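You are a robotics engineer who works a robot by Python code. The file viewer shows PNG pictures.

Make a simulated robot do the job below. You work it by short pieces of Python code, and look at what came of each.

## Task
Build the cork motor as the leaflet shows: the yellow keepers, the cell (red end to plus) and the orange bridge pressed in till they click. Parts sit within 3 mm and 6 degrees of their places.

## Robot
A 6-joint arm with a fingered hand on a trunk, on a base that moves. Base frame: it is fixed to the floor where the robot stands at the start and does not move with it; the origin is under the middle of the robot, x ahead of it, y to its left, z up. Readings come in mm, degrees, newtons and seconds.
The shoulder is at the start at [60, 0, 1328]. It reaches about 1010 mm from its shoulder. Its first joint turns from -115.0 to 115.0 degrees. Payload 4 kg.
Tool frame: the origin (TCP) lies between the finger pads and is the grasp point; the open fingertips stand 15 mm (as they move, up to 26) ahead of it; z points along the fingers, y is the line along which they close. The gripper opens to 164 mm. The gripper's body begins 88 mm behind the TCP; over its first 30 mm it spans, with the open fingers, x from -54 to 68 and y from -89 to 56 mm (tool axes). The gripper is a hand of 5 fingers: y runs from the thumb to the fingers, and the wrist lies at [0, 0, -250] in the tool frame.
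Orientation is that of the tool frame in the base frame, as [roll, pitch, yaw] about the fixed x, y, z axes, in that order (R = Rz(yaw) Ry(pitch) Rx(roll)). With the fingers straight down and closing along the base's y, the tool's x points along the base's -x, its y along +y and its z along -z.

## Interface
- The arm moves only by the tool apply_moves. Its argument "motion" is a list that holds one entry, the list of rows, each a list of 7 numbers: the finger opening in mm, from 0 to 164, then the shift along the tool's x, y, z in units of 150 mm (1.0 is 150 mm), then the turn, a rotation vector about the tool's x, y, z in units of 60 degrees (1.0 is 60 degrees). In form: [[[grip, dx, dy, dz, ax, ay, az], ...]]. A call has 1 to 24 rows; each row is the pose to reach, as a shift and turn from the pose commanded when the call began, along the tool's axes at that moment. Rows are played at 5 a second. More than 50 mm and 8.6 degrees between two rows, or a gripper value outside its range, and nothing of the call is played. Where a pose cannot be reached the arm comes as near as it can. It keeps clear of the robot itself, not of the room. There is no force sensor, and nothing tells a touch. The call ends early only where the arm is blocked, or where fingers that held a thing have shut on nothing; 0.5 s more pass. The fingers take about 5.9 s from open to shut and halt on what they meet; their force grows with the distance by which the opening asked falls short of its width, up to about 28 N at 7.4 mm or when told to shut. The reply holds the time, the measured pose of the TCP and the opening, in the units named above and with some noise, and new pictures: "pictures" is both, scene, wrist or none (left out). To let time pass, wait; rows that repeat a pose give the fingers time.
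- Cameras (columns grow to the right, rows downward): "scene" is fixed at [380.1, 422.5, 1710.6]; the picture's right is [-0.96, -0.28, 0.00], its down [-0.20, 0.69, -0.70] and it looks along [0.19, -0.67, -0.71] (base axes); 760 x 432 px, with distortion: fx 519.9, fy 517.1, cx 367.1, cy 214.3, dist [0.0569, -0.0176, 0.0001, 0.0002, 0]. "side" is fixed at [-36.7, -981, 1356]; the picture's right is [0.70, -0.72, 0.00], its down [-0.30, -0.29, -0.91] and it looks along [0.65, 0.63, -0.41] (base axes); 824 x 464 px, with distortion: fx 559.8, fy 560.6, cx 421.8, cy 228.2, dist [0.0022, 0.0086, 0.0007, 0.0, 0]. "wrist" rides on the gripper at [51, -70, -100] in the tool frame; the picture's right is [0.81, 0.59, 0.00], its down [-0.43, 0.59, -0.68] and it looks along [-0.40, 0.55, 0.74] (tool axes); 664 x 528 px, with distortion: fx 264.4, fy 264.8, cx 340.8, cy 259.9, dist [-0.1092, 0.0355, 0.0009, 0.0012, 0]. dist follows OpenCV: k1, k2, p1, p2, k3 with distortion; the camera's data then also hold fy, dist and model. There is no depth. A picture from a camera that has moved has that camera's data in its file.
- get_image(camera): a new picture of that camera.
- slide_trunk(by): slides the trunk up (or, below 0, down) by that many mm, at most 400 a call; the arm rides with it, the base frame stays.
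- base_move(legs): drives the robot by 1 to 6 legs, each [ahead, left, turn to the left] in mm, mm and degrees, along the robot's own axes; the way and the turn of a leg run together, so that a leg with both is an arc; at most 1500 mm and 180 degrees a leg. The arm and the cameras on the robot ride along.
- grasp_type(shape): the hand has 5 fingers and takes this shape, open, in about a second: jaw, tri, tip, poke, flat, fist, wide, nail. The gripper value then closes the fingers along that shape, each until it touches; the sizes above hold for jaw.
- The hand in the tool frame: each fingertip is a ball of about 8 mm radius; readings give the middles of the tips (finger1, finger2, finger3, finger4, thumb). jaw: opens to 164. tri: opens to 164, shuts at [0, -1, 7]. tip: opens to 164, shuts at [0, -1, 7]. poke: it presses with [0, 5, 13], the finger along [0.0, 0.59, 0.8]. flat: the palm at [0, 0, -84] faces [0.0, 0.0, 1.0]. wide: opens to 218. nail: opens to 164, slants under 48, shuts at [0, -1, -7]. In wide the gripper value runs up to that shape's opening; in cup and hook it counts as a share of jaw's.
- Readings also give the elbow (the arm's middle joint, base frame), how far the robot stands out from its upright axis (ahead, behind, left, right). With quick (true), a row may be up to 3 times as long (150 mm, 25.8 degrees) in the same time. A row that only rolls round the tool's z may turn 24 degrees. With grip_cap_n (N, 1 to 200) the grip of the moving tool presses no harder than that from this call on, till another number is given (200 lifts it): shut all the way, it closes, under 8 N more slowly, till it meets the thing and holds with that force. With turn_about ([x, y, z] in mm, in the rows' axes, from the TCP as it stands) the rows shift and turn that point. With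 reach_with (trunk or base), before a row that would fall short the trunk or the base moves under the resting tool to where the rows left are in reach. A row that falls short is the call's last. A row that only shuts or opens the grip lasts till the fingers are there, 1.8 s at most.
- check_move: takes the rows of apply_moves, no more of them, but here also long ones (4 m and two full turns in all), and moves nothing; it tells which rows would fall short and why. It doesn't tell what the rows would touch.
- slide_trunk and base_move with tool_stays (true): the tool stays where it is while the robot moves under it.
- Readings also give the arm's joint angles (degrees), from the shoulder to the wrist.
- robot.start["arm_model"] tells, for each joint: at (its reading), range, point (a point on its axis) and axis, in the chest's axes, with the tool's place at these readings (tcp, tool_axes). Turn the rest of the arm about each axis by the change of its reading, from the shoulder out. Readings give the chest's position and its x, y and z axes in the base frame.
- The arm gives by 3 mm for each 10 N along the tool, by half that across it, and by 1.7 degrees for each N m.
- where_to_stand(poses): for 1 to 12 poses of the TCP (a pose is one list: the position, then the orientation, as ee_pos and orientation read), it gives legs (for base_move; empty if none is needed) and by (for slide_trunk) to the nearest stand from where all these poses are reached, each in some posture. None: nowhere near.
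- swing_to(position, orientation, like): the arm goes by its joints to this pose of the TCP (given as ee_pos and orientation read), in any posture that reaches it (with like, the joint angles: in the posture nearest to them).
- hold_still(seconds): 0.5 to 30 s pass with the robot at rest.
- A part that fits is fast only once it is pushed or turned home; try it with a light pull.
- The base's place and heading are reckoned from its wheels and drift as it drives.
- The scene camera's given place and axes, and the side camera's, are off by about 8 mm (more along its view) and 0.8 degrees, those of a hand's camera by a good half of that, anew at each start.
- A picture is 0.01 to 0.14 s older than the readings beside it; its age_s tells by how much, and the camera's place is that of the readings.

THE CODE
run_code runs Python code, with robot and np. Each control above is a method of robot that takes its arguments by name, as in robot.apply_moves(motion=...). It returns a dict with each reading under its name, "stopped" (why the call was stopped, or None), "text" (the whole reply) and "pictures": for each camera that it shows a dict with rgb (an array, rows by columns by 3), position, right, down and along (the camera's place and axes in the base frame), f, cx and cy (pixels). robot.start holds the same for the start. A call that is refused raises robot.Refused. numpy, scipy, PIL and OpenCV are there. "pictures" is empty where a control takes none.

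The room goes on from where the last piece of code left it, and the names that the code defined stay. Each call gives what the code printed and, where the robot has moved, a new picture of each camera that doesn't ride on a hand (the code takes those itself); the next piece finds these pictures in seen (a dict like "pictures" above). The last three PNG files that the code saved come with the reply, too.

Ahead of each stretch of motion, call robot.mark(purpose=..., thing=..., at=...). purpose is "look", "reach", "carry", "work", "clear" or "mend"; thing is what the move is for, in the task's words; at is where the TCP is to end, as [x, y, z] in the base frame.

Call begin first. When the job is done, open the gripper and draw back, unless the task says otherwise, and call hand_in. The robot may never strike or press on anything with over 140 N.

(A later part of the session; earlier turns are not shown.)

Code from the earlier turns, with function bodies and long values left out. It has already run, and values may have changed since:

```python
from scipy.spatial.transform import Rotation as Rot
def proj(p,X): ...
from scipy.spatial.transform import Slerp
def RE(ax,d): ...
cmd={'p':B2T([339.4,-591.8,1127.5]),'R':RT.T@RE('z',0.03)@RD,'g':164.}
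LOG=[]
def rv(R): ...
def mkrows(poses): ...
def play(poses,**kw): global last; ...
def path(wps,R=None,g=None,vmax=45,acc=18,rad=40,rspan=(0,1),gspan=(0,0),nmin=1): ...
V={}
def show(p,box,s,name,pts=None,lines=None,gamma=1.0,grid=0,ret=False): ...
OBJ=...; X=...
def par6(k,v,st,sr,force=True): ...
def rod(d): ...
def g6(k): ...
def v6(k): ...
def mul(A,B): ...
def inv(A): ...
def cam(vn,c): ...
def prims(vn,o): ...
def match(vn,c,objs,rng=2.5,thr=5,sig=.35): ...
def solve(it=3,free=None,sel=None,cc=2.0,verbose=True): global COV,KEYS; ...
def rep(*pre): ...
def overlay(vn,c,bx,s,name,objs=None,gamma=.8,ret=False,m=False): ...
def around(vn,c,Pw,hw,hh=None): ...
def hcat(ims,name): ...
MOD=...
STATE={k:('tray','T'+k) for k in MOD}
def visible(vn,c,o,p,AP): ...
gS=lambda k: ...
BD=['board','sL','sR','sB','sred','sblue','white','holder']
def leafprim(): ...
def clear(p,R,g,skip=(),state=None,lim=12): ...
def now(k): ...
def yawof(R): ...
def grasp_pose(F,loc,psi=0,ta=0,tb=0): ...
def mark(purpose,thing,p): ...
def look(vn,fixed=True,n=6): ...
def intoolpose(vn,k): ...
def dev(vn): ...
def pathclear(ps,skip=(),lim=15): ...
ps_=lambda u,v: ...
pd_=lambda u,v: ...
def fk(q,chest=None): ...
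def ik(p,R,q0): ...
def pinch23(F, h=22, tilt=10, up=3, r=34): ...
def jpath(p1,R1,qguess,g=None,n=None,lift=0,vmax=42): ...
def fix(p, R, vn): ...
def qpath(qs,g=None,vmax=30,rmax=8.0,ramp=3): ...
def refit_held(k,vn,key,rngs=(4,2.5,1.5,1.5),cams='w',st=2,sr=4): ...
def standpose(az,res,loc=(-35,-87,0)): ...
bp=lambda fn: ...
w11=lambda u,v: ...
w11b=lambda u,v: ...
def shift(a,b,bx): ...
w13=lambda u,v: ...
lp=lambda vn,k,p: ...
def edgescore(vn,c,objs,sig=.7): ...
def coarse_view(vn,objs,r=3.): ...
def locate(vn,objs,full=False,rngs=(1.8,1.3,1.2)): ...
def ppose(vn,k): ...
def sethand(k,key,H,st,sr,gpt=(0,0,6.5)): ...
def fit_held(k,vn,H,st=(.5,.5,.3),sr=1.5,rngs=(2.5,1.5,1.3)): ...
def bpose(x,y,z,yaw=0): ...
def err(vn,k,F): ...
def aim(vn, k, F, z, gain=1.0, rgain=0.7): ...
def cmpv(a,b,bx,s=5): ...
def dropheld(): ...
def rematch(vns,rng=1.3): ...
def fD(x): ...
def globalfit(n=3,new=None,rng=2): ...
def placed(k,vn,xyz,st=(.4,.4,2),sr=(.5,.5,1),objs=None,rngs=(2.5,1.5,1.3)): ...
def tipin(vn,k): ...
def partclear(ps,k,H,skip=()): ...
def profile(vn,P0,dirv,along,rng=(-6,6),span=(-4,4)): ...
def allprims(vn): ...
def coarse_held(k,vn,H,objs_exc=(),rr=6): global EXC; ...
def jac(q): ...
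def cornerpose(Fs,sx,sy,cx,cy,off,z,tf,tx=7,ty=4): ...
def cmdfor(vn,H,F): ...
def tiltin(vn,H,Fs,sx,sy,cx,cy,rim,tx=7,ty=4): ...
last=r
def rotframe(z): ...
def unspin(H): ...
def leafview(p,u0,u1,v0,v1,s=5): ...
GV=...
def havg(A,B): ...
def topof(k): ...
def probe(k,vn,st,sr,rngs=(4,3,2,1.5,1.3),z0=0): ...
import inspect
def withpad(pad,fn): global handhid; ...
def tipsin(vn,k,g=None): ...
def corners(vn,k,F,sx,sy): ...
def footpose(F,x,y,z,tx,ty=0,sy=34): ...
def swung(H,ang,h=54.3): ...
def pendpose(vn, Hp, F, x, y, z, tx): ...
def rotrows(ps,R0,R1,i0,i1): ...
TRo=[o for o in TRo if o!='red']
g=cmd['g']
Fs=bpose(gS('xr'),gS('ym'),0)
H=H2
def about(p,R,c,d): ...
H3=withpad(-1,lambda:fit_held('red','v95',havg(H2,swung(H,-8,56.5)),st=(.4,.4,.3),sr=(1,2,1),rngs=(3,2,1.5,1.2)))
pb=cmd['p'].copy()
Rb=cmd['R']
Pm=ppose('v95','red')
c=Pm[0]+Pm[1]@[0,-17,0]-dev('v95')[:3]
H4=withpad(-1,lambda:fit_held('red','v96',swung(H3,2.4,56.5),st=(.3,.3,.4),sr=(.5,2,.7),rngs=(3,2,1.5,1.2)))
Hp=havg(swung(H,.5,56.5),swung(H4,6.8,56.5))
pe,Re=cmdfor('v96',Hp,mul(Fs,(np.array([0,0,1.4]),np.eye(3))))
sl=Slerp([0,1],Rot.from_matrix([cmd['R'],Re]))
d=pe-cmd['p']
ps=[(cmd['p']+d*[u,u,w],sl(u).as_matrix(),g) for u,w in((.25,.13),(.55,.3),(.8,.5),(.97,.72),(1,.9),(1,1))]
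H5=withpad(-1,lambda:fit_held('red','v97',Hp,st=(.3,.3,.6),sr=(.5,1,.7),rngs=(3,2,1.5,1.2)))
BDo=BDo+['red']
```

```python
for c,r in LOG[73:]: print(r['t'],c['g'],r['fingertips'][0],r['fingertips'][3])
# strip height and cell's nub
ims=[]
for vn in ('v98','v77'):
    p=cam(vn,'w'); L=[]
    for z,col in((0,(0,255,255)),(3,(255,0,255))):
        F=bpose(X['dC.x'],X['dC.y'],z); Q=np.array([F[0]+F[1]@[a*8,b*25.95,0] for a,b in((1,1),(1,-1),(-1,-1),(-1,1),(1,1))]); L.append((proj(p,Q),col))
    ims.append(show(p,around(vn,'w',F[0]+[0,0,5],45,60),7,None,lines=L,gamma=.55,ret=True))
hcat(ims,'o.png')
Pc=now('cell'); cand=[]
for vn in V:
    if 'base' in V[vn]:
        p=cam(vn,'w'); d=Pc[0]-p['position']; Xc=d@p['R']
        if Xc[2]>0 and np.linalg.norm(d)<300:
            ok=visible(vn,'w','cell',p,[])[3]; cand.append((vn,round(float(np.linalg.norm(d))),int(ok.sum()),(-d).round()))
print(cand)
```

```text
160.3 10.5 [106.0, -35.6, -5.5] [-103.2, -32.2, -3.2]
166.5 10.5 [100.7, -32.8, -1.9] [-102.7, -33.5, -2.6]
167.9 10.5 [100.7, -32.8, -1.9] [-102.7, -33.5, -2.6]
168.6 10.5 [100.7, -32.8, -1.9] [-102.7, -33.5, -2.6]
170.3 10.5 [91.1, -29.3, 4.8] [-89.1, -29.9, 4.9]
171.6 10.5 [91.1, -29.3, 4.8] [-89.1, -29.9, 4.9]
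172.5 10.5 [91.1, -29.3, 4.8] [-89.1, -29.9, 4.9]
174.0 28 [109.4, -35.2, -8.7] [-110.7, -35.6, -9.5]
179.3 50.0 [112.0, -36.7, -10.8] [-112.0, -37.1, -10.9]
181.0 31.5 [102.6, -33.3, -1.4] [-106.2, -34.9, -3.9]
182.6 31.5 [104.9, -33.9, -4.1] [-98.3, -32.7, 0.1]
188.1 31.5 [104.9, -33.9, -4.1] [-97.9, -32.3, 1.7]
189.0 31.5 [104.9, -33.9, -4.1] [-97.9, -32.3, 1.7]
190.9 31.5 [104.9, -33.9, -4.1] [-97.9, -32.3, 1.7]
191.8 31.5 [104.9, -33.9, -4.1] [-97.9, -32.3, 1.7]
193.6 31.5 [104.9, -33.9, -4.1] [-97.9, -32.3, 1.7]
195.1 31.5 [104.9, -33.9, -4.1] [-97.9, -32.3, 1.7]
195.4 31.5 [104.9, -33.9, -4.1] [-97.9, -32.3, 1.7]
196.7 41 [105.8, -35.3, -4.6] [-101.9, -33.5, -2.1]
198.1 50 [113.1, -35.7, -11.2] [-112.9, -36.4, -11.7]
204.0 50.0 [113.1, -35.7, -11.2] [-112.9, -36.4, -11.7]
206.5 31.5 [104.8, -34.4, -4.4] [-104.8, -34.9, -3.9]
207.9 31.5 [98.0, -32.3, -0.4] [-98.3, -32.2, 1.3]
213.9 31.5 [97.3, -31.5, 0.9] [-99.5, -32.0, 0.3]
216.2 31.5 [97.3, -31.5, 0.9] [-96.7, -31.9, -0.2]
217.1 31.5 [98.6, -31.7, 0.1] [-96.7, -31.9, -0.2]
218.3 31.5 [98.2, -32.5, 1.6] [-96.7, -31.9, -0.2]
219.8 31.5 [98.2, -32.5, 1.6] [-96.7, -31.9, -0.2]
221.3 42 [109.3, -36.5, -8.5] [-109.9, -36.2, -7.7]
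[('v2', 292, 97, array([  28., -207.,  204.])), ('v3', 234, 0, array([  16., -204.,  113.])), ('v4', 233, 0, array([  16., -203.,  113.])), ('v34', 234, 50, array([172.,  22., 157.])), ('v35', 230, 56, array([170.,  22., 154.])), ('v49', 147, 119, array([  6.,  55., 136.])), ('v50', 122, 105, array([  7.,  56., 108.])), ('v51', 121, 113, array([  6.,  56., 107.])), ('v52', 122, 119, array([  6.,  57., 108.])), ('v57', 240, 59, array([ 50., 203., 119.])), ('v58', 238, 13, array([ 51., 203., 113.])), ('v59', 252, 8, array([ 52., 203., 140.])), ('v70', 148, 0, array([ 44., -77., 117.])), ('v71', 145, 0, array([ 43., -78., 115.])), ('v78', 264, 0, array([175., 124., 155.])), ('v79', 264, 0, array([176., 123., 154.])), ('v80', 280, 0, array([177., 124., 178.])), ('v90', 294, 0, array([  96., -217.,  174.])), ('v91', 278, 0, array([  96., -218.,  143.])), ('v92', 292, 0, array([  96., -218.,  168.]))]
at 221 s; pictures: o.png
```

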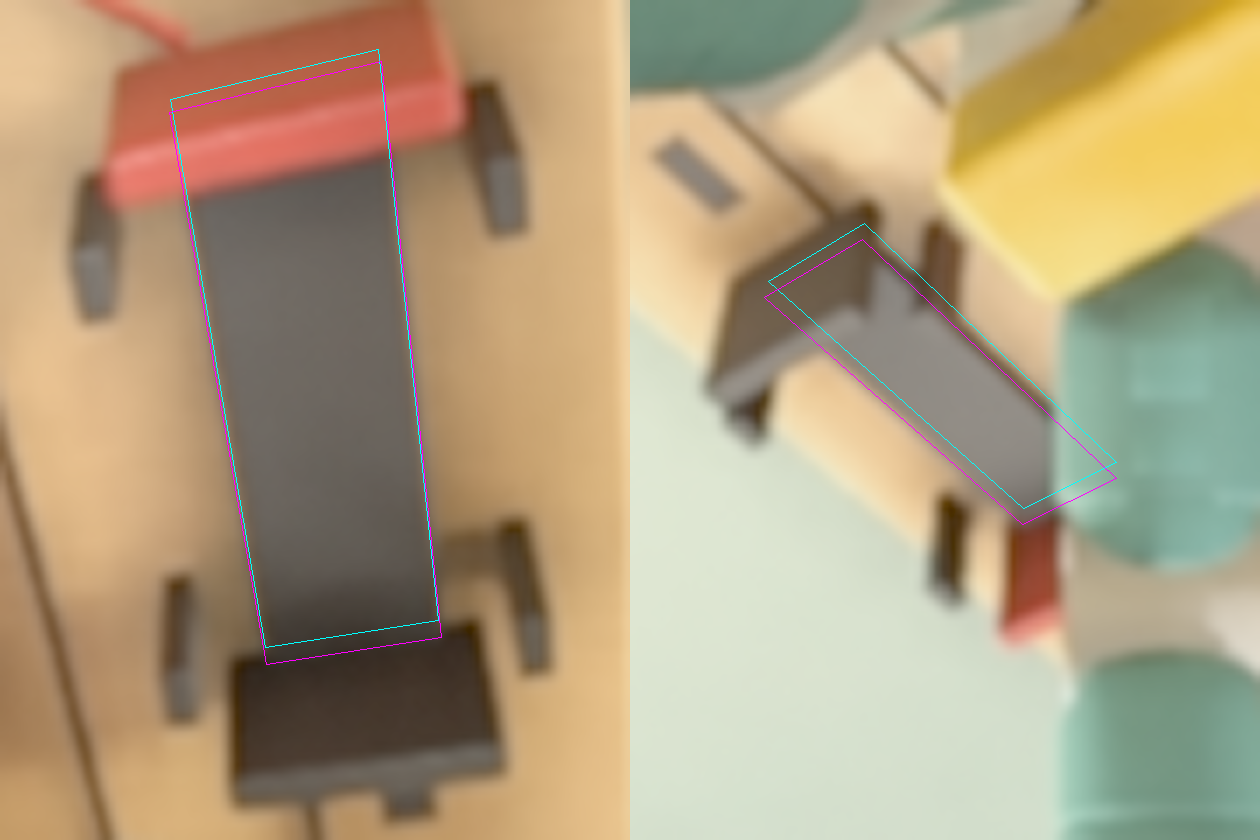

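```python
hcat([show(V[v]['w'],around(v,'w',Pc[0],h),int(round(260/h)),None,gamma=.55,ret=True) for v,h in(('v2',30),('v50',65),('v34',40))],'o.png')
hcat([overlay(v,'w',around(v,'w',Pc[0],h),int(round(260/h)),None,gamma=.55,ret=True) for v,h in(('v2',30),('v50',65),('v34',40))],'o2.png')
def cellgrasp(F,af,at,rho=19.3):
    f=rho*np.array([np.cos(np.radians(af)),np.sin(np.radians(af))]); t=rho*np.array([-np.cos(np.radians(at)),np.sin(np.radians(at))])
    L=np.linalg.norm(f-t); r=L/1.809; c=t+(f-t)*r/L
    p,R=grasp_pose((F[0],RE('z',yawof(F[1]))),[c[0],0,c[1]],-90,0,-(af-at)/2); return p,R,2*(r-8)
Fs=bpose(X['dC.x'],X['dC.y'],16)
for af,at in((21,0),(24,2),(27,2),(30,0),(21,21)):
    gp,gR,gg=cellgrasp(Pc,af,at); qp,qR,_=cellgrasp(Fs,af,at)
    print(af,at,round(gg,1),'tray',clear(gp,gR,gg,lim=6),clear(gp,gR,gg+16,lim=6))
    print('   board',clear(qp,qR,gg,lim=8),clear(qp,qR,gg+9,lim=8))
```

```text
21 0 26.0 tray [('cell', -2.3, (2, 2)), ('tray', 3.9, (4, 2)), ('ncell', -0.8, (4, 2))] [('cell', 4.1, (2, 2)), ('tray', 2.4, (4, 2)), ('ncell', 1.5, (4, 2))]
   board [('red', 1.3, (1, 'k2')), ('board', 7.6, (4, 2)), ('holder', 6.8, (1, 2)), ('clips', -1.3, (1, 2))] [('red', -0.7, (2, 'k2')), ('board', 6.8, (4, 2)), ('holder', 6.7, (1, 2)), ('clips', -0.0, (1, 2))]
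24 2 25.6 tray [('cell', -2.3, (2, 2)), ('tray', 4.6, (4, 2)), ('ncell', -0.1, (4, 2))] [('cell', 4.1, (2, 2)), ('tray', 3.1, (4, 2)), ('ncell', 1.9, (4, 2))]
   board [('red', 1.8, (1, 'k2')), ('holder', 6.9, (1, 2)), ('clips', -0.6, (1, 2))] [('red', -0.3, (2, 'k2')), ('board', 7.4, (4, 2)), ('holder', 6.7, (1, 2)), ('clips', 0.5, (1, 2))]
27 2 25.3 tray [('cell', -2.3, (2, 2)), ('tray', 4.6, (4, 2)), ('ncell', -0.1, (4, 2))] [('cell', 4.1, (2, 2)), ('tray', 2.8, (4, 2)), ('ncell', 1.7, (4, 2))]
   board [('red', 2.6, (1, 'k2')), ('holder', 7.0, (1, 2)), ('clips', 0.2, (1, 2))] [('red', 0.5, (2, 'k2')), ('board', 7.3, (4, 2)), ('holder', 6.8, (1, 2)), ('clips', 1.1, (1, 2))]
30 0 25.2 tray [('cell', -2.3, (2, 2)), ('tray', 3.9, (4, 2)), ('ncell', -0.8, (4, 2))] [('cell', 4.0, (2, 2)), ('tray', 1.8, (4, 2)), ('ncell', 1.0, (4, 2))]
   board [('red', 3.8, (1, 'k2')), ('board', 7.6, (4, 2)), ('holder', 7.1, (1, 2)), ('clips', 1.0, (1, 2))] [('red', 1.6, (2, 'k2')), ('board', 6.4, (4, 2)), ('holder', 6.9, (1, 2)), ('clips', 1.9, (1, 2))]
21 21 23.8 tray [('cell', -2.3, (2, 2))] [('cell', 3.9, (2, 2))]
   board [('red', -1.7, (1, 'k2')), ('holder', 7.3, (1, 2)), ('clips', -0.9, (1, 2))] [('red', -3.4, (2, 'k2')), ('holder', 7.1, (1, 2)), ('clips', -0.4, (1, 2))]
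at 221 s; pictures: o.png, o2.png
```

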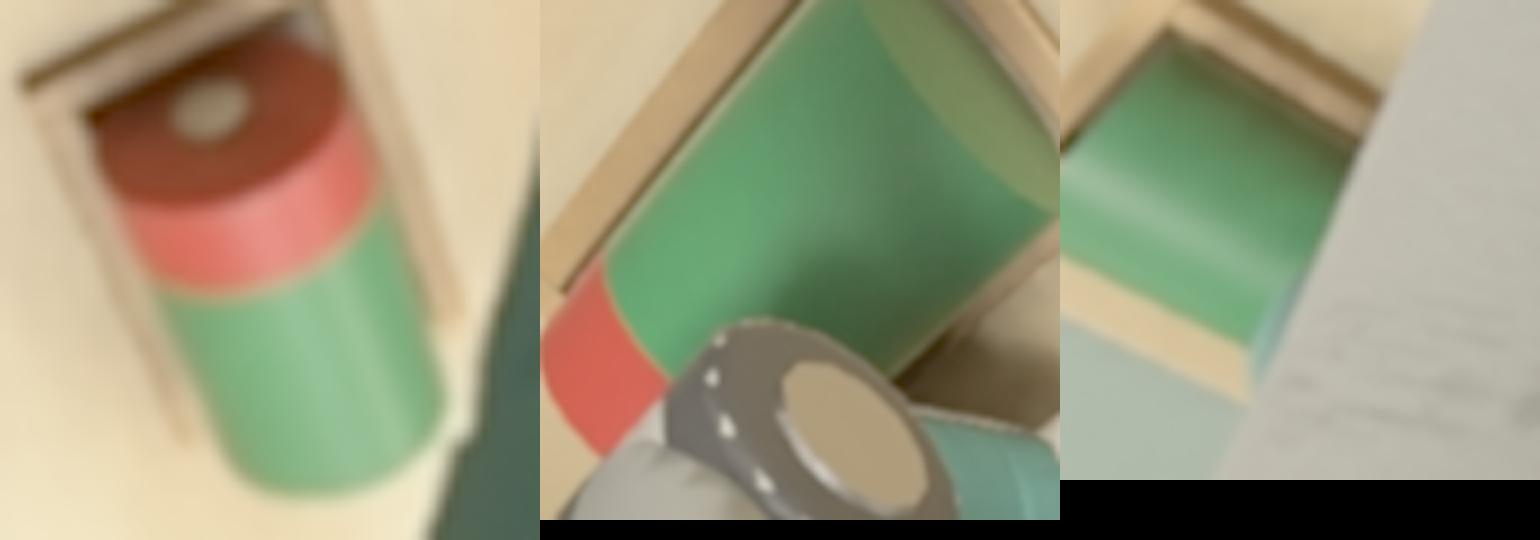

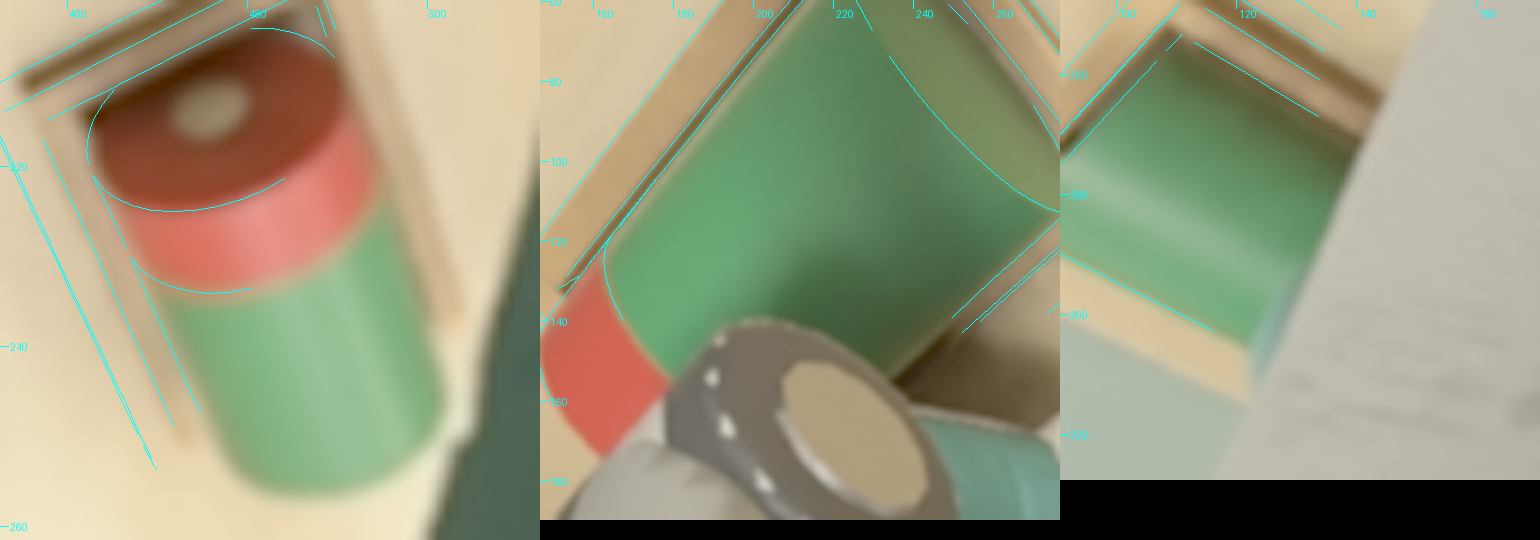

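```python
gp,gR,gg=cellgrasp(Pc,26,4)
ps=path([cmd['p']+[0,3,50],gp+[0,0,85],gp+[0,0,5]],gR,42,vmax=47,acc=8,rad=[(22,50),(90,50)],rspan=(.1,.85))
pc=pathclear(ps); ck=robot.check_move(motion=[mkrows(ps[:24])])['text']; print(len(ps),pc,ck[:25]); print([q[0]-cmd['p'] for q in ps[:4]])
if len(ps)<=24 and ck.startswith('every') and all(v[0]>2 or v[2]<2 for v in pc.values()):
    mark('reach','cell',gp)
    play(ps)
    look('v99'); locate('v99',TRo)
    overlay('v99','w',(220,100,500,340),4,'o.png',gamma=.6)
```

```text
23 {'brush': (11.3, (4, 2), 0), 'postA': (12.2, (4, 'k2'), 0), 'postB': (10.3, (2, 'k2'), 0), 'red': (0.4, (4, 2), 0), 'k1': (5.5, (4, 'k2'), 0), 'k2': (2.3, (2, 'k2'), 0), 'rotor': (5.6, (4, 2), 0), 'cell': (6.3, (4, 2), 22), 'tray': (8.7, (4, 2), 22), 'ncell': (6.4, (4, 2), 22)} every row is in reach
fin
[array([0.  , 0.28, 4.6 ]), array([ 0.  ,  1.01, 16.88]), array([-0.47, -0.15, 36.52]), array([ -5.34, -23.89,  47.98])]
t 226.9 stopped None cmd [ 663.78 -370.54  887.44] meas-cmd [ 1.38  0.57 -2.44] [0.1  0.1  0.06] open 41.9
  tips [[15.1, 23.1, 6.3], [-17.5, 23.5, 6.9], [0.1, -29.0, 7.4]] q [62.4, 53.0, 0.0, 110.7, 42.1, 10.9, -83.0] chestz 1326.7
v99 coarse [-0.31 -0.11 -0.27] n 334 med px 0.16 t [-0.37 -0.13 -0.53 -0.05 -0.13  0.08] dev [ 0.33  0.95 -2.25 -0.01 -0.04  0.09]
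at 227 s; pictures: scene, side, o.png
```

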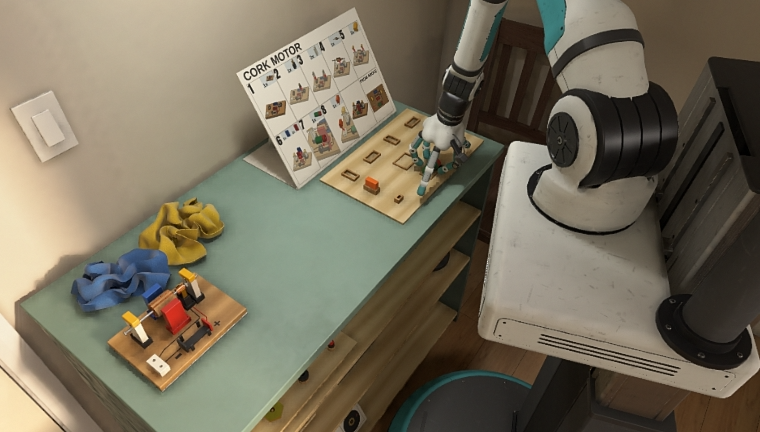

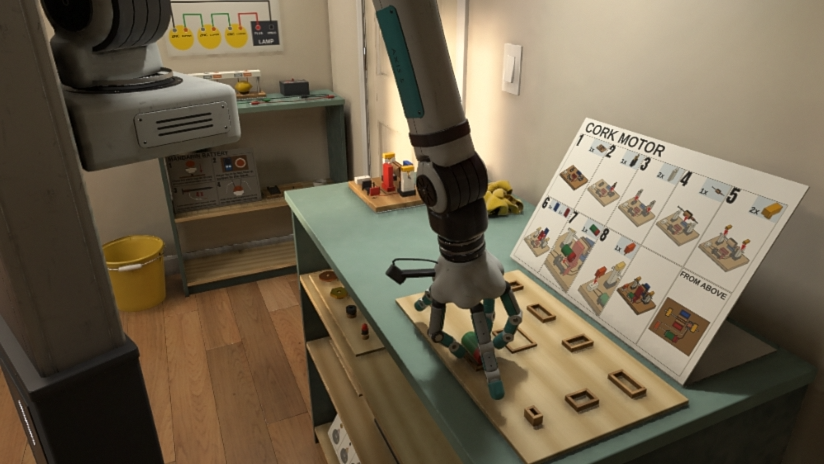

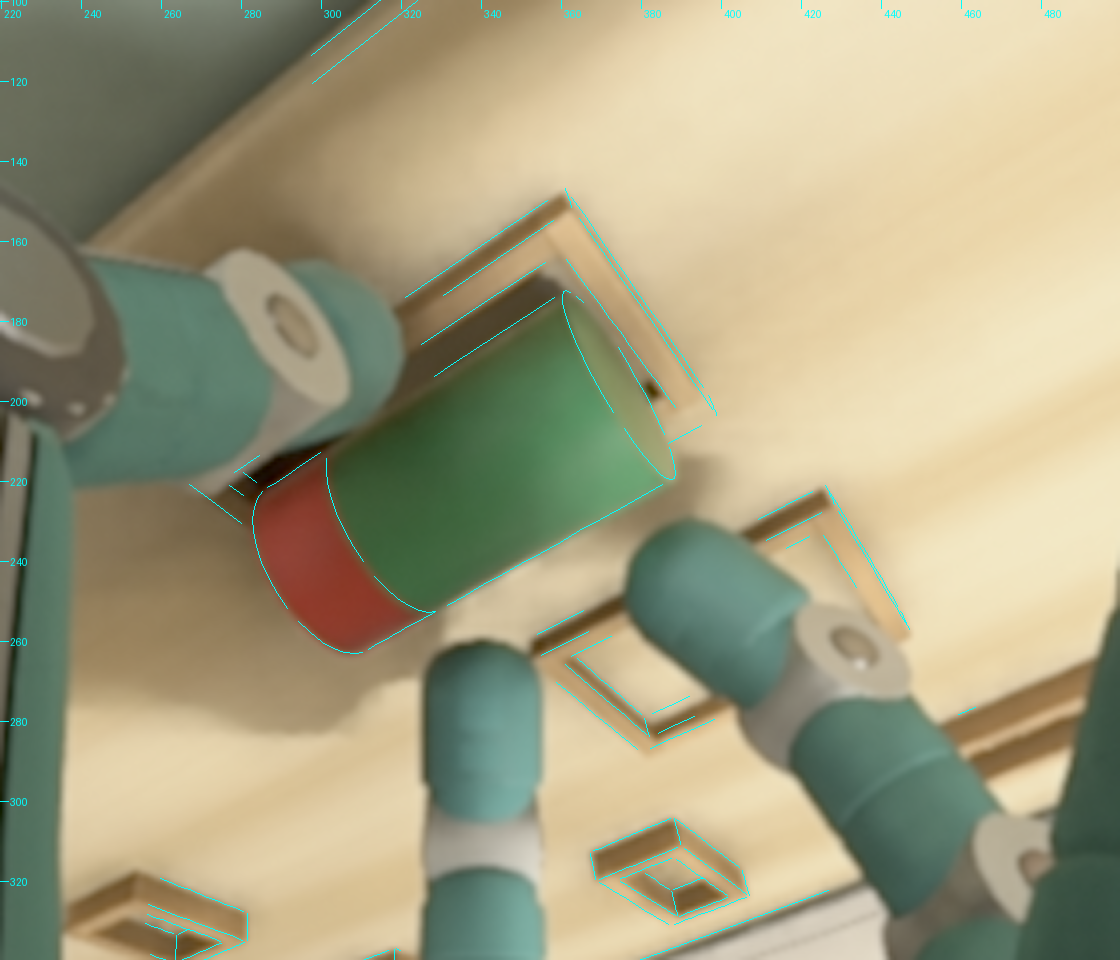

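```python
GV+=['v99','v90']; globalfit(3,'v99',2)
rep('dcell','Tcell','dC','dK','dW','dbridge','Tbridge','t_v99'); Pc=now('cell')
V['_']={'state':STATE}; print([(mul(inv(g6('tray')),(q[1],q[2]))[0],q[3:]) for q in prims('_','ncell')]); del V['_']
print(dev('v99'),tipsin('v99','cell',25.3))
gp,gR,gg=cellgrasp(Pc,26,4); print(fix(gp,gR,'v99')[0]-cmd['p'],gg)
overlay('v99','w',(260,140,410,280),7,'o.png',gamma=.6,m=True)
```

```text
dcell r=13.04(0.02) l=48.43(0.07) red=12.70(0.07)
Tcell x=-78.18(0.05) y=0.59(0.06) z=12.27(0.06) rz=0.30(0.06)
dC x=-48.57(0.03) y=0.91(0.02) gap=51.84(0.03) t=3.57(0.01) sx=23.12(0.03) h=20.53(0.03)
dK x=14.94(0.01) y=19.03(0.02) sx=2.67(0.02) sy=5.57(0.02) h=17.07(0.04)
dW x=-42.52(0.03) y=76.25(0.04) sx=38.11(0.03) sy=19.17(0.02) h=13.85(0.03)
dbridge sx=31.23(0.09) sy=12.88(0.05) h=19.90(0.12) px=9.50(0.00) pr=2.00(0.00) pl=11.00(0.00) r=1.26(0.13)
Tbridge x=-3.41(0.08) y=150.16(0.07) z=13.67(0.11) rz=-0.08(0.06)
t_v99 x=-0.34(0.15) y=-0.32(0.13) z=-0.52(0.14) rx=-0.09(0.05) ry=-0.10(0.05) rz=0.03(0.04)
[(array([-78.04,   0.06,   2.23]), (array([19.53, 30.97,  2.23]), np.float64(3.962477981082166)))]
[ 0.35  0.77 -2.25 -0.04 -0.02  0.04] [[ 17.74  12.94  11.21]
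 [ 17.77 -11.33  11.2 ]
 [-18.91   0.76   4.07]]
[-0.38 -0.79 -2.73] 25.221378545890595
at 227 s; pictures: o.png
```

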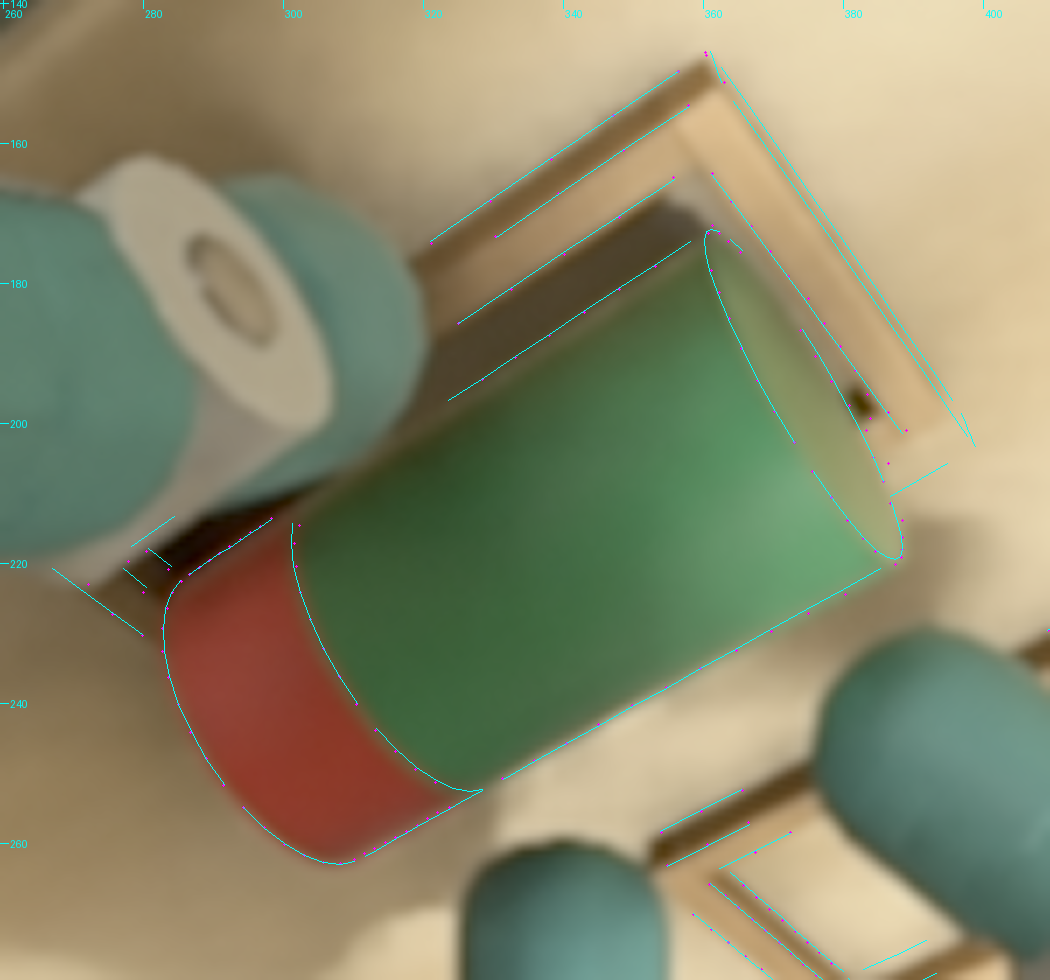

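```python
R=cmd['R']; p1=cmd['p']+np.array([-.35,-1.2,-3.3])
play([(p1,R,36),(p1,R,21.5),(p1,R,21.5)],grip_cap_n=4)
TRo=[o for o in TRo if o!='cell']
look('v100',False); locate('v100',TRo)
print(tipsin('v100','cell'))
Hn=intoolpose('v100','cell'); print(Hn[0],Hn[1][:,1])
Hf=withpad(-1,lambda:fit_held('cell','v100',Hn,st=(.7,.7,.4),sr=(.2,1.5,1.5))); print(Hf[0],Hf[1][:,1]); print(tipsin('v100','cell'))
withpad(-1,lambda:overlay('v100','w',(260,140,410,280),7,'o.png',gamma=.6,m=True))
```

```text
t 228.6 stopped None cmd [ 663.43 -371.74  884.14] meas-cmd [ 0.85  1.55 -1.24] [0.1  0.1  0.06] open 23.6
  tips [[10.6, 17.9, 7.3], [-10.2, 16.7, 7.4], [-0.5, -19.7, 7.3]] q [62.6, 53.4, 0.0, 110.3, 42.4, 10.9, -83.4] chestz 1326.7
v100 coarse [-0.69 -0.97 -0.15] n 221 med px 0.15 t [-0.   -1.24 -0.8  -0.11 -0.05  0.02] dev [ 0.73  0.66 -1.62 -0.03  0.    0.07]
[[ 19.    10.11   8.46]
 [ 17.88 -10.69   8.12]
 [-17.89  -1.06   1.3 ]]
[ 0.52 -2.38 11.98] [1. 0. 0.]
held cell d [-0.09  0.03 -0.11  0.    0.15  0.18] n 84 med px 0.18
[ 0.45 -2.36 11.87] [ 1.  0. -0.]
[[ 18.97  10.26   8.31]
 [ 17.9  -10.55   8.04]
 [-17.89  -1.03   1.19]]
at 229 s; pictures: scene, side, o.png
```

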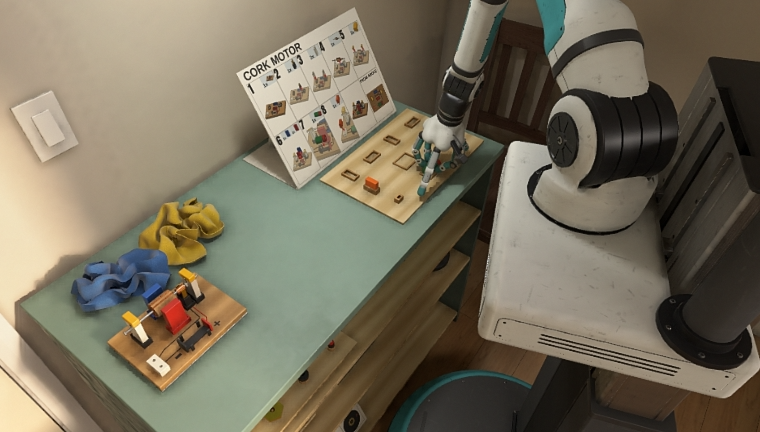

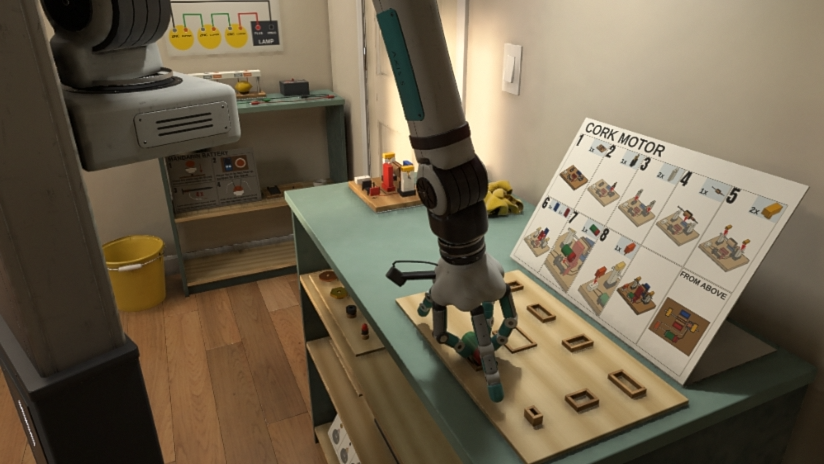

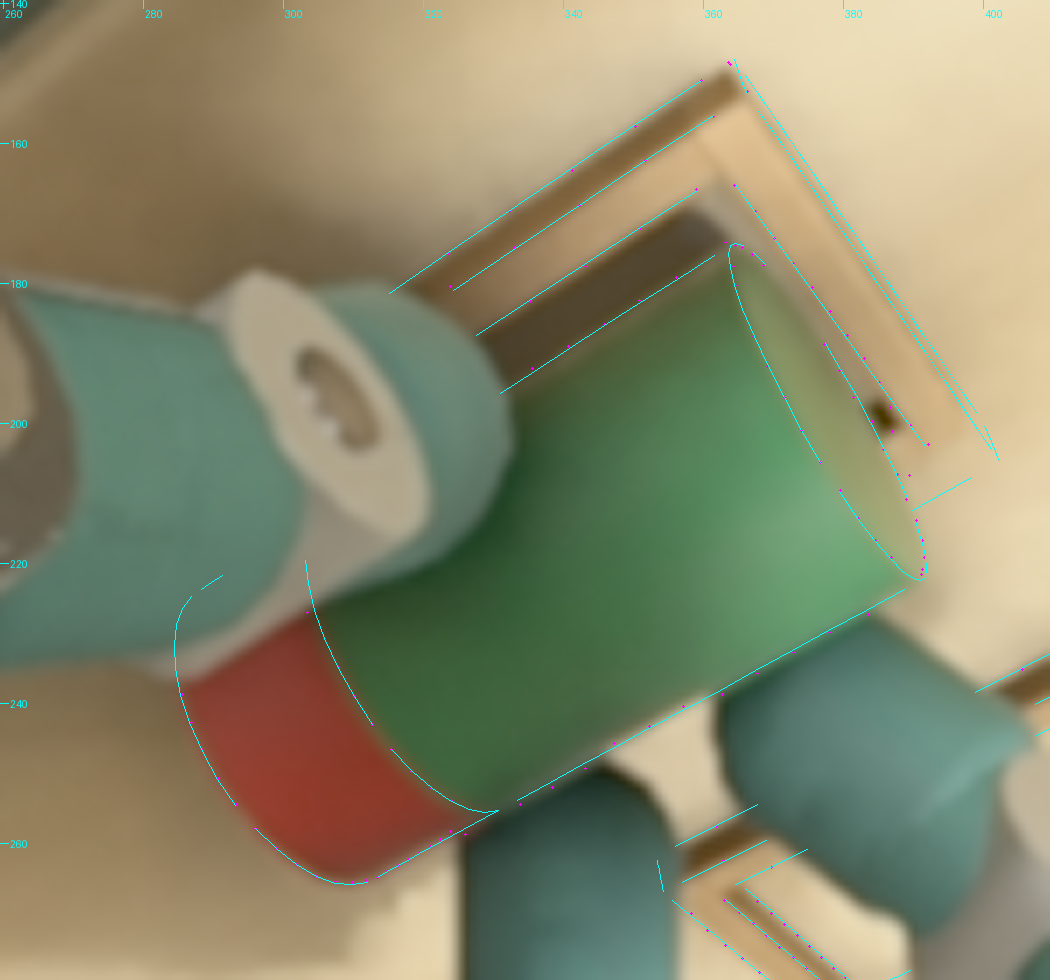

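```python
H=havg(Hn,Hf); p0=cmd['p'].copy(); R0=cmd['R']; g=cmd['g']
Fs=bpose(X['dC.x'],X['dC.y']+.6,16)
mark('carry','cell',mul(Fs,inv(H))[0])
play([(p0+[0,0,z],R0,g) for z in (2,6,12,18)])
look('v101',False); locate('v101',TRo)
H1=withpad(-1,lambda:fit_held('cell','v101',H,st=(.7,.7,.7),sr=(.2,1.5,1.5),rngs=(3,2,1.5))); print(H1[0],H1[1][:,1]); print(tipsin('v101','cell'))
hcat([withpad(-1,lambda:overlay('v101','w',(270,140,400,280),5,None,gamma=.6,m=True,ret=True)),cmpv('v100','v101',(270,140,400,280),5)],'o.png')
```

```text
t 229.9 stopped None cmd [ 663.43 -371.74  902.14] meas-cmd [ 0.15  0.86 -0.34] [0.1  0.1  0.06] open 23.0
  tips [[11.8, 14.1, 6.4], [-11.1, 14.2, 6.5], [-0.4, -17.6, 6.0]] q [62.6, 50.6, 0.0, 111.7, 38.0, 11.9, -79.0] chestz 1326.7
v101 coarse [-0.14  0.13 -0.23] n 233 med px 0.19 t [ 0.31 -0.24 -0.33 -0.06  0.07  0.13] dev [ 0.24  0.68 -0.63 -0.    0.12  0.09]
held cell d [-0.23 -1.02 -0.26  0.01 -2.   -0.  ] n 38 med px 0.48
[ 0.06 -3.39 11.68] [1.   0.   0.03]
[[ 16.05  11.6    8.9 ]
 [ 16.39 -11.28   8.06]
 [-15.03  -0.71   2.85]]
at 230 s; pictures: scene, side, o.png
```

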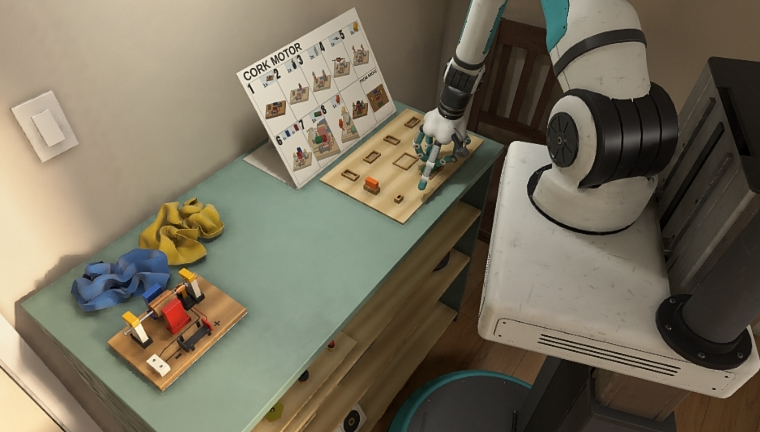

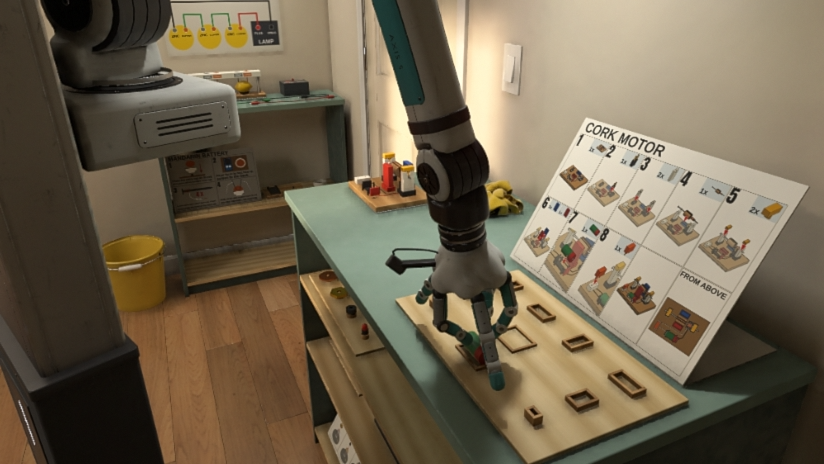

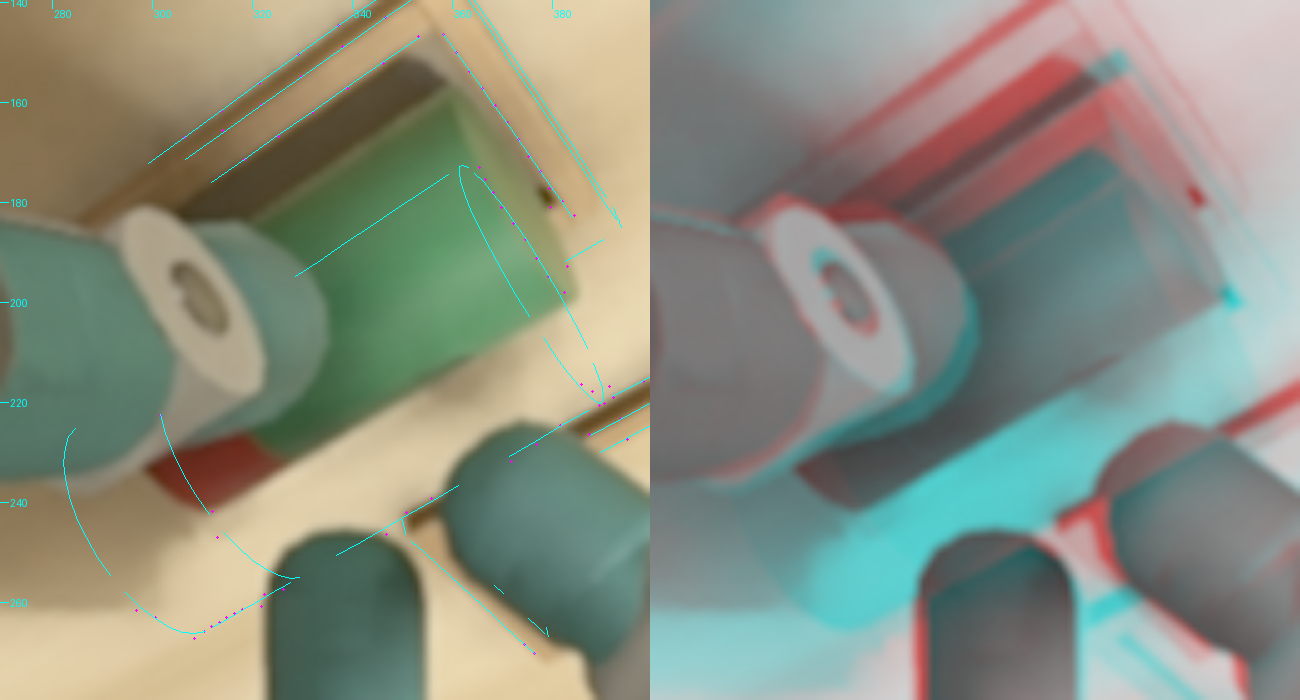

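```python
for c,r in LOG[-3:]: print(r['t'],c['g'],r['fingertips'])
par6('Tcell2',v6('Tcell'),(1.5,1,0.1),(0,0,2)); STATE['cell']=('tray','Tcell2'); V['v101']['state']=dict(STATE)
for rng in (3,2,1.5): match('v101','w',['cell'],rng); solve(2,free=lambda x:x.startswith('Tcell2.'),sel=lambda b:b[0]=='v101',verbose=False)
rep('Tcell2'); Pc=now('cell')
for af,at in((0,0),(4,0),(4,2),(6,2),(2,2)):
    gp,gR,gg=cellgrasp(Pc,af,at); print(af,at,round(gg,1),'tray',clear(gp,gR,gg,lim=6),clear(gp,gR,gg+12,lim=6))
for af,at in((20,-16),(24,-20),(28,-24)):
    qp,qR,gg=cellgrasp(Fs,af,at); print(af,at,'board',clear(qp,qR,gg,lim=10),clear(qp,qR,gg+9,lim=10))
```

```text
226.9 42.0 [[110.9, -35.4, -9.2], [15.1, 23.1, 6.3], [-17.5, 23.5, 6.9], [-110.7, -35.7, -8.8], [0.1, -29.0, 7.4]]
228.6 21.5 [[103.4, -32.6, -2.7], [10.6, 17.9, 7.3], [-10.2, 16.7, 7.4], [-104.9, -33.8, -3.4], [-0.5, -19.7, 7.3]]
229.9 21.5 [[110.3, -35.9, -8.3], [11.8, 14.1, 6.4], [-11.1, 14.2, 6.5], [-110.2, -36.2, -8.1], [-0.4, -17.6, 6.0]]
Tcell2 x=-76.74(0.10) y=0.68(0.06) z=12.35(0.09) rz=0.14(0.21)
0 0 26.7 tray [('cell', -2.2, (4, 2)), ('tray', 3.8, (2, 2)), ('ncell', -0.6, (4, 2))] [('cell', 2.6, (1, 2)), ('tray', 3.8, (2, 2)), ('ncell', 0.6, (4, 2))]
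4 0 26.6 tray [('cell', -2.2, (2, 2)), ('tray', 3.9, (4, 2)), ('ncell', -0.6, (4, 2))] [('cell', 2.6, (2, 2)), ('tray', 3.7, (4, 2)), ('ncell', 0.4, (4, 2))]
4 2 26.6 tray [('cell', -2.2, (2, 2)), ('tray', 4.5, (4, 2)), ('ncell', 0.1, (4, 2))] [('cell', 2.6, (2, 2)), ('tray', 4.4, (4, 2)), ('ncell', 1.1, (4, 2))]
6 2 26.6 tray [('cell', -2.2, (2, 2)), ('tray', 4.5, (4, 2)), ('ncell', 0.1, (4, 2))] [('cell', 2.6, (2, 2)), ('tray', 4.3, (4, 2)), ('ncell', 1.0, (4, 2))]
2 2 26.6 tray [('cell', -2.2, (2, 2)), ('tray', 4.5, (2, 2)), ('ncell', 0.1, (4, 2))] [('cell', 2.6, (2, 2)), ('tray', 4.5, (2, 2)), ('ncell', 1.2, (4, 2))]
20 -16 board [('red', 3.7, (1, 'k2')), ('board', 2.3, (4, 2)), ('holder', 6.0, (1, 2)), ('clips', -2.0, (1, 2))] [('red', 1.2, (2, 'k2')), ('board', 0.9, (4, 2)), ('holder', 6.1, (1, 2)), ('clips', -0.0, (1, 2))]
24 -20 board [('red', 5.4, (1, 'k2')), ('board', 1.0, (4, 2)), ('holder', 6.0, (1, 2)), ('clips', -1.0, (1, 2))] [('red', 3.0, (2, 'k2')), ('board', -0.7, (4, 2)), ('holder', 6.1, (1, 2)), ('clips', 0.9, (1, 2))]
28 -24 board [('red', 7.3, (1, 'k2')), ('board', -0.3, (4, 2)), ('holder', 6.1, (1, 2)), ('clips', 0.0, (1, 2))] [('red', 4.9, (2, 'k2')), ('board', -2.2, (4, 2)), ('holder', 6.2, (1, 2)), ('clips', 1.8, (1, 2))]
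at 230 s; pictures: none, as the robot has not moved
```

```python
gp,gR,gg=cellgrasp((Pc[0]+[0,-.5,0],Pc[1]),1,1); p1,R1=fix(gp,gR,'v100'); p1=p1+[.2,0,-.3]
sl=Slerp([0,1],Rot.from_matrix([cmd['R'],R1])); d=cmd['p']-p1; print(d)
ps=[(p1+d*[1-u,1-u,w],sl(u).as_matrix(),40) for u,w in((.25,.97),(.6,.88),(.9,.68),(1,.38),(1,.12),(1,0))]
mark('mend','cell',p1)
play(ps+[(p1,R1,22.5)]*4,grip_cap_n=5)
look('v102',False); locate('v102',TRo)
print(tipsin('v102','cell'),last['fingertips'])
Hn=intoolpose('v102','cell'); print(Hn[0],Hn[1][:,1])
Hf=withpad(-1,lambda:fit_held('cell','v102',Hn,st=(.7,.7,.4),sr=(.2,1.5,1.5),rngs=(3,2,1.5))); print(Hf[0],Hf[1][:,1]); print(tipsin('v102','cell'))
withpad(-1,lambda:overlay('v102','w',(260,140,410,280),7,'o.png',gamma=.6,m=True))
```

```text
[-3.63 -0.07 23.1 ]
t 233.3 stopped None cmd [ 667.06 -371.67  879.03] meas-cmd [ 1.72  0.57 -0.23] [ 0.08  0.2  -0.06] open 26.9
  tips [[11.4, 16.6, 6.1], [-12.3, 17.7, 6.3], [-0.5, -20.7, 7.3]] q [58.6, 56.0, 0.0, 102.8, -0.1, 21.3, -37.8] chestz 1326.7
v102 coarse [-1.24 -0.95 -0.42] n 420 med px 0.18 t [-0.76 -1.09 -0.57 -0.01  0.07  0.1 ] dev [ 0.13  0.54 -0.75  0.    0.21  0.03]
[[ 18.23  10.76   1.75]
 [ 19.31 -12.94   1.52]
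 [-19.08  -1.11   0.69]] [[96.5, -31.7, 1.9], [11.4, 16.6, 6.1], [-12.3, 17.7, 6.3], [-95.0, -30.8, 2.4], [-0.5, -20.7, 7.3]]
[ 0.62 -1.61  7.91] [ 1. -0.  0.]
held cell d [ 0.3  -0.72 -0.88  0.01 -0.62 -0.08] n 104 med px 0.24
[ 0.9  -2.33  7.03] [ 1.   -0.    0.01]
[[ 18.96  10.44   0.99]
 [ 20.01 -13.25   0.49]
 [-18.37  -1.36  -0.21]]
at 233 s; pictures: scene, side, o.png
```

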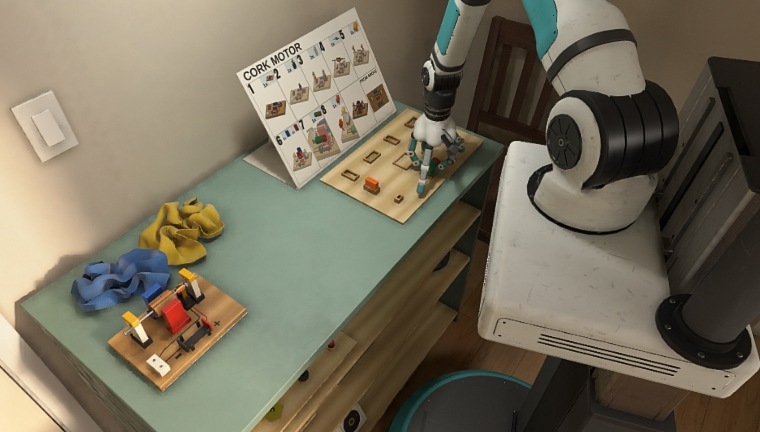

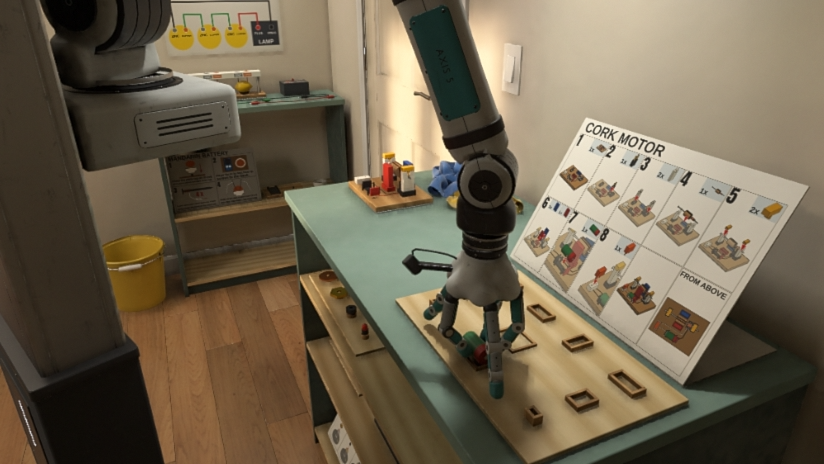

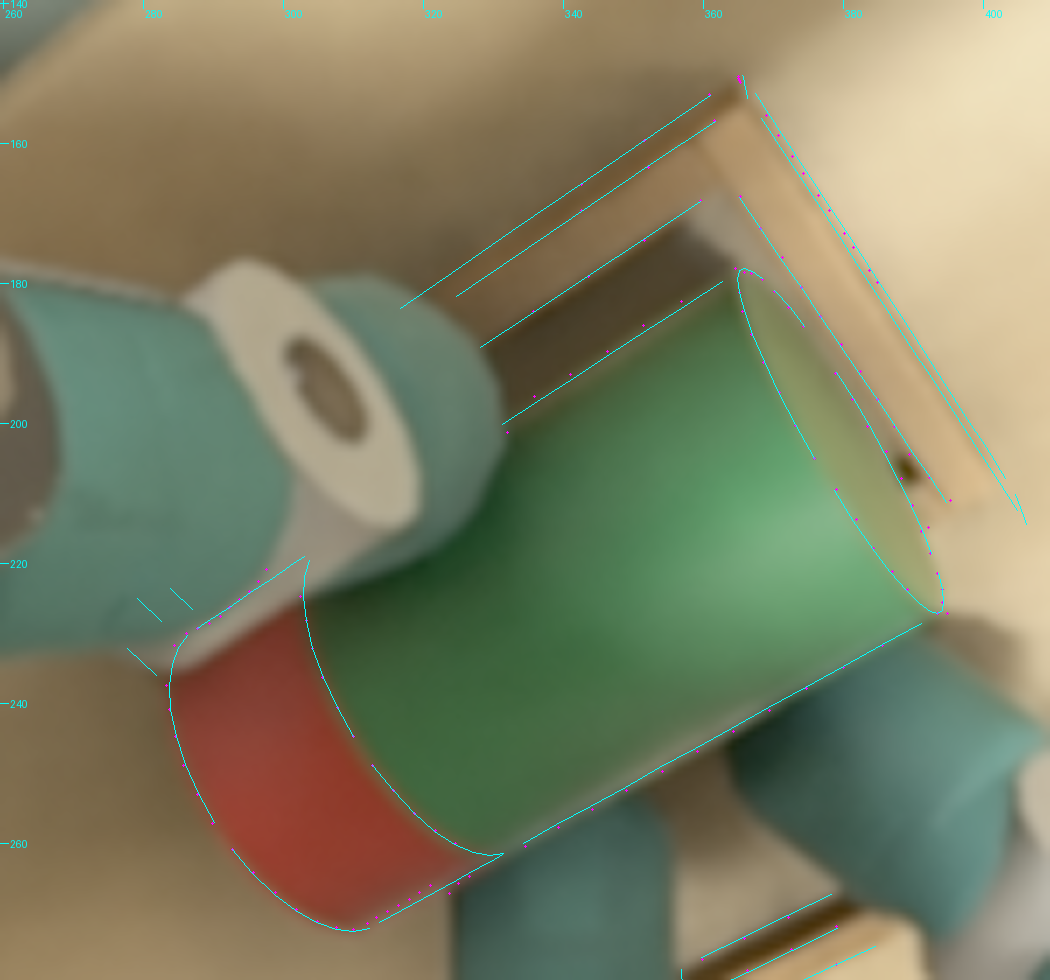

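```python
H=Hf; p0=cmd['p'].copy(); R0=cmd['R']; g=cmd['g']
mark('carry','cell',mul(Fs,inv(H))[0])
play([(p0+[0,0,z],R0,g) for z in (2,6,12,18)])
look('v103',False); locate('v103',TRo)
H1=withpad(-1,lambda:fit_held('cell','v103',H,st=(.7,.7,.7),sr=(.2,1.5,1.5),rngs=(3,2,1.5))); print(H1[0],H1[1][:,1]); print(tipsin('v103','cell'))
hcat([withpad(-1,lambda:overlay('v103','w',(270,140,400,280),5,None,gamma=.6,m=True,ret=True)),cmpv('v102','v103',(270,140,400,280),5)],'o.png')
H=havg(H,H1)
def cellF(z,lean,x=0,y=0): return mul(Fs,(np.array([x,y,z],float),rod([0,-lean,0])))
tp,tR=mul(cellF(23,23),inv(H)); print(tp)
ps=path([cmd['p']+[0,0,45],tp+[-8,0,30],tp],tR,g,vmax=42,acc=8,rad=[(30,60),(80,22)],rspan=(.25,.8))
pc=pathclear(ps,skip=('cell',),lim=20); qc=partclear(ps,'cell',H); print(len(ps),pc,qc); ck=robot.check_move(motion=[mkrows(ps[:23]+[(tp-[0,0,33],tR,g)])])['text']; print(ck[:300])
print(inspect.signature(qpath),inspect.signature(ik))
```

```text
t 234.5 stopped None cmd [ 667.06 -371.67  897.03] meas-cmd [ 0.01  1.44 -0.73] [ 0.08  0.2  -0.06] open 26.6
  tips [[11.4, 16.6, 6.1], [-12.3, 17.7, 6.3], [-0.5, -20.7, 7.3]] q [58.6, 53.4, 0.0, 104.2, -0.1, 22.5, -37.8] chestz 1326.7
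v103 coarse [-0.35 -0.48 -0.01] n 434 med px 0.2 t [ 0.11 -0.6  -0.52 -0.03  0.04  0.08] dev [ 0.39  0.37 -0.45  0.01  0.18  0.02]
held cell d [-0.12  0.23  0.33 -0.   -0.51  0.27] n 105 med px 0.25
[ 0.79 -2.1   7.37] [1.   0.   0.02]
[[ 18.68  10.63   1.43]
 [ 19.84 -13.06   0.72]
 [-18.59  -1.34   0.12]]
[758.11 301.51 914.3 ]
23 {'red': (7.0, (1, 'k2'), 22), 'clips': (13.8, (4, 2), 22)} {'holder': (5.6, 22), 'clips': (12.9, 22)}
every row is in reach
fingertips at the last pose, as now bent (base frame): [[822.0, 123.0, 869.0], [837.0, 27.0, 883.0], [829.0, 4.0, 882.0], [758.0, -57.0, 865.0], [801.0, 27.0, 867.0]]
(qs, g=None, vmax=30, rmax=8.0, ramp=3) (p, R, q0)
at 234 s; pictures: scene, side, o.png
```

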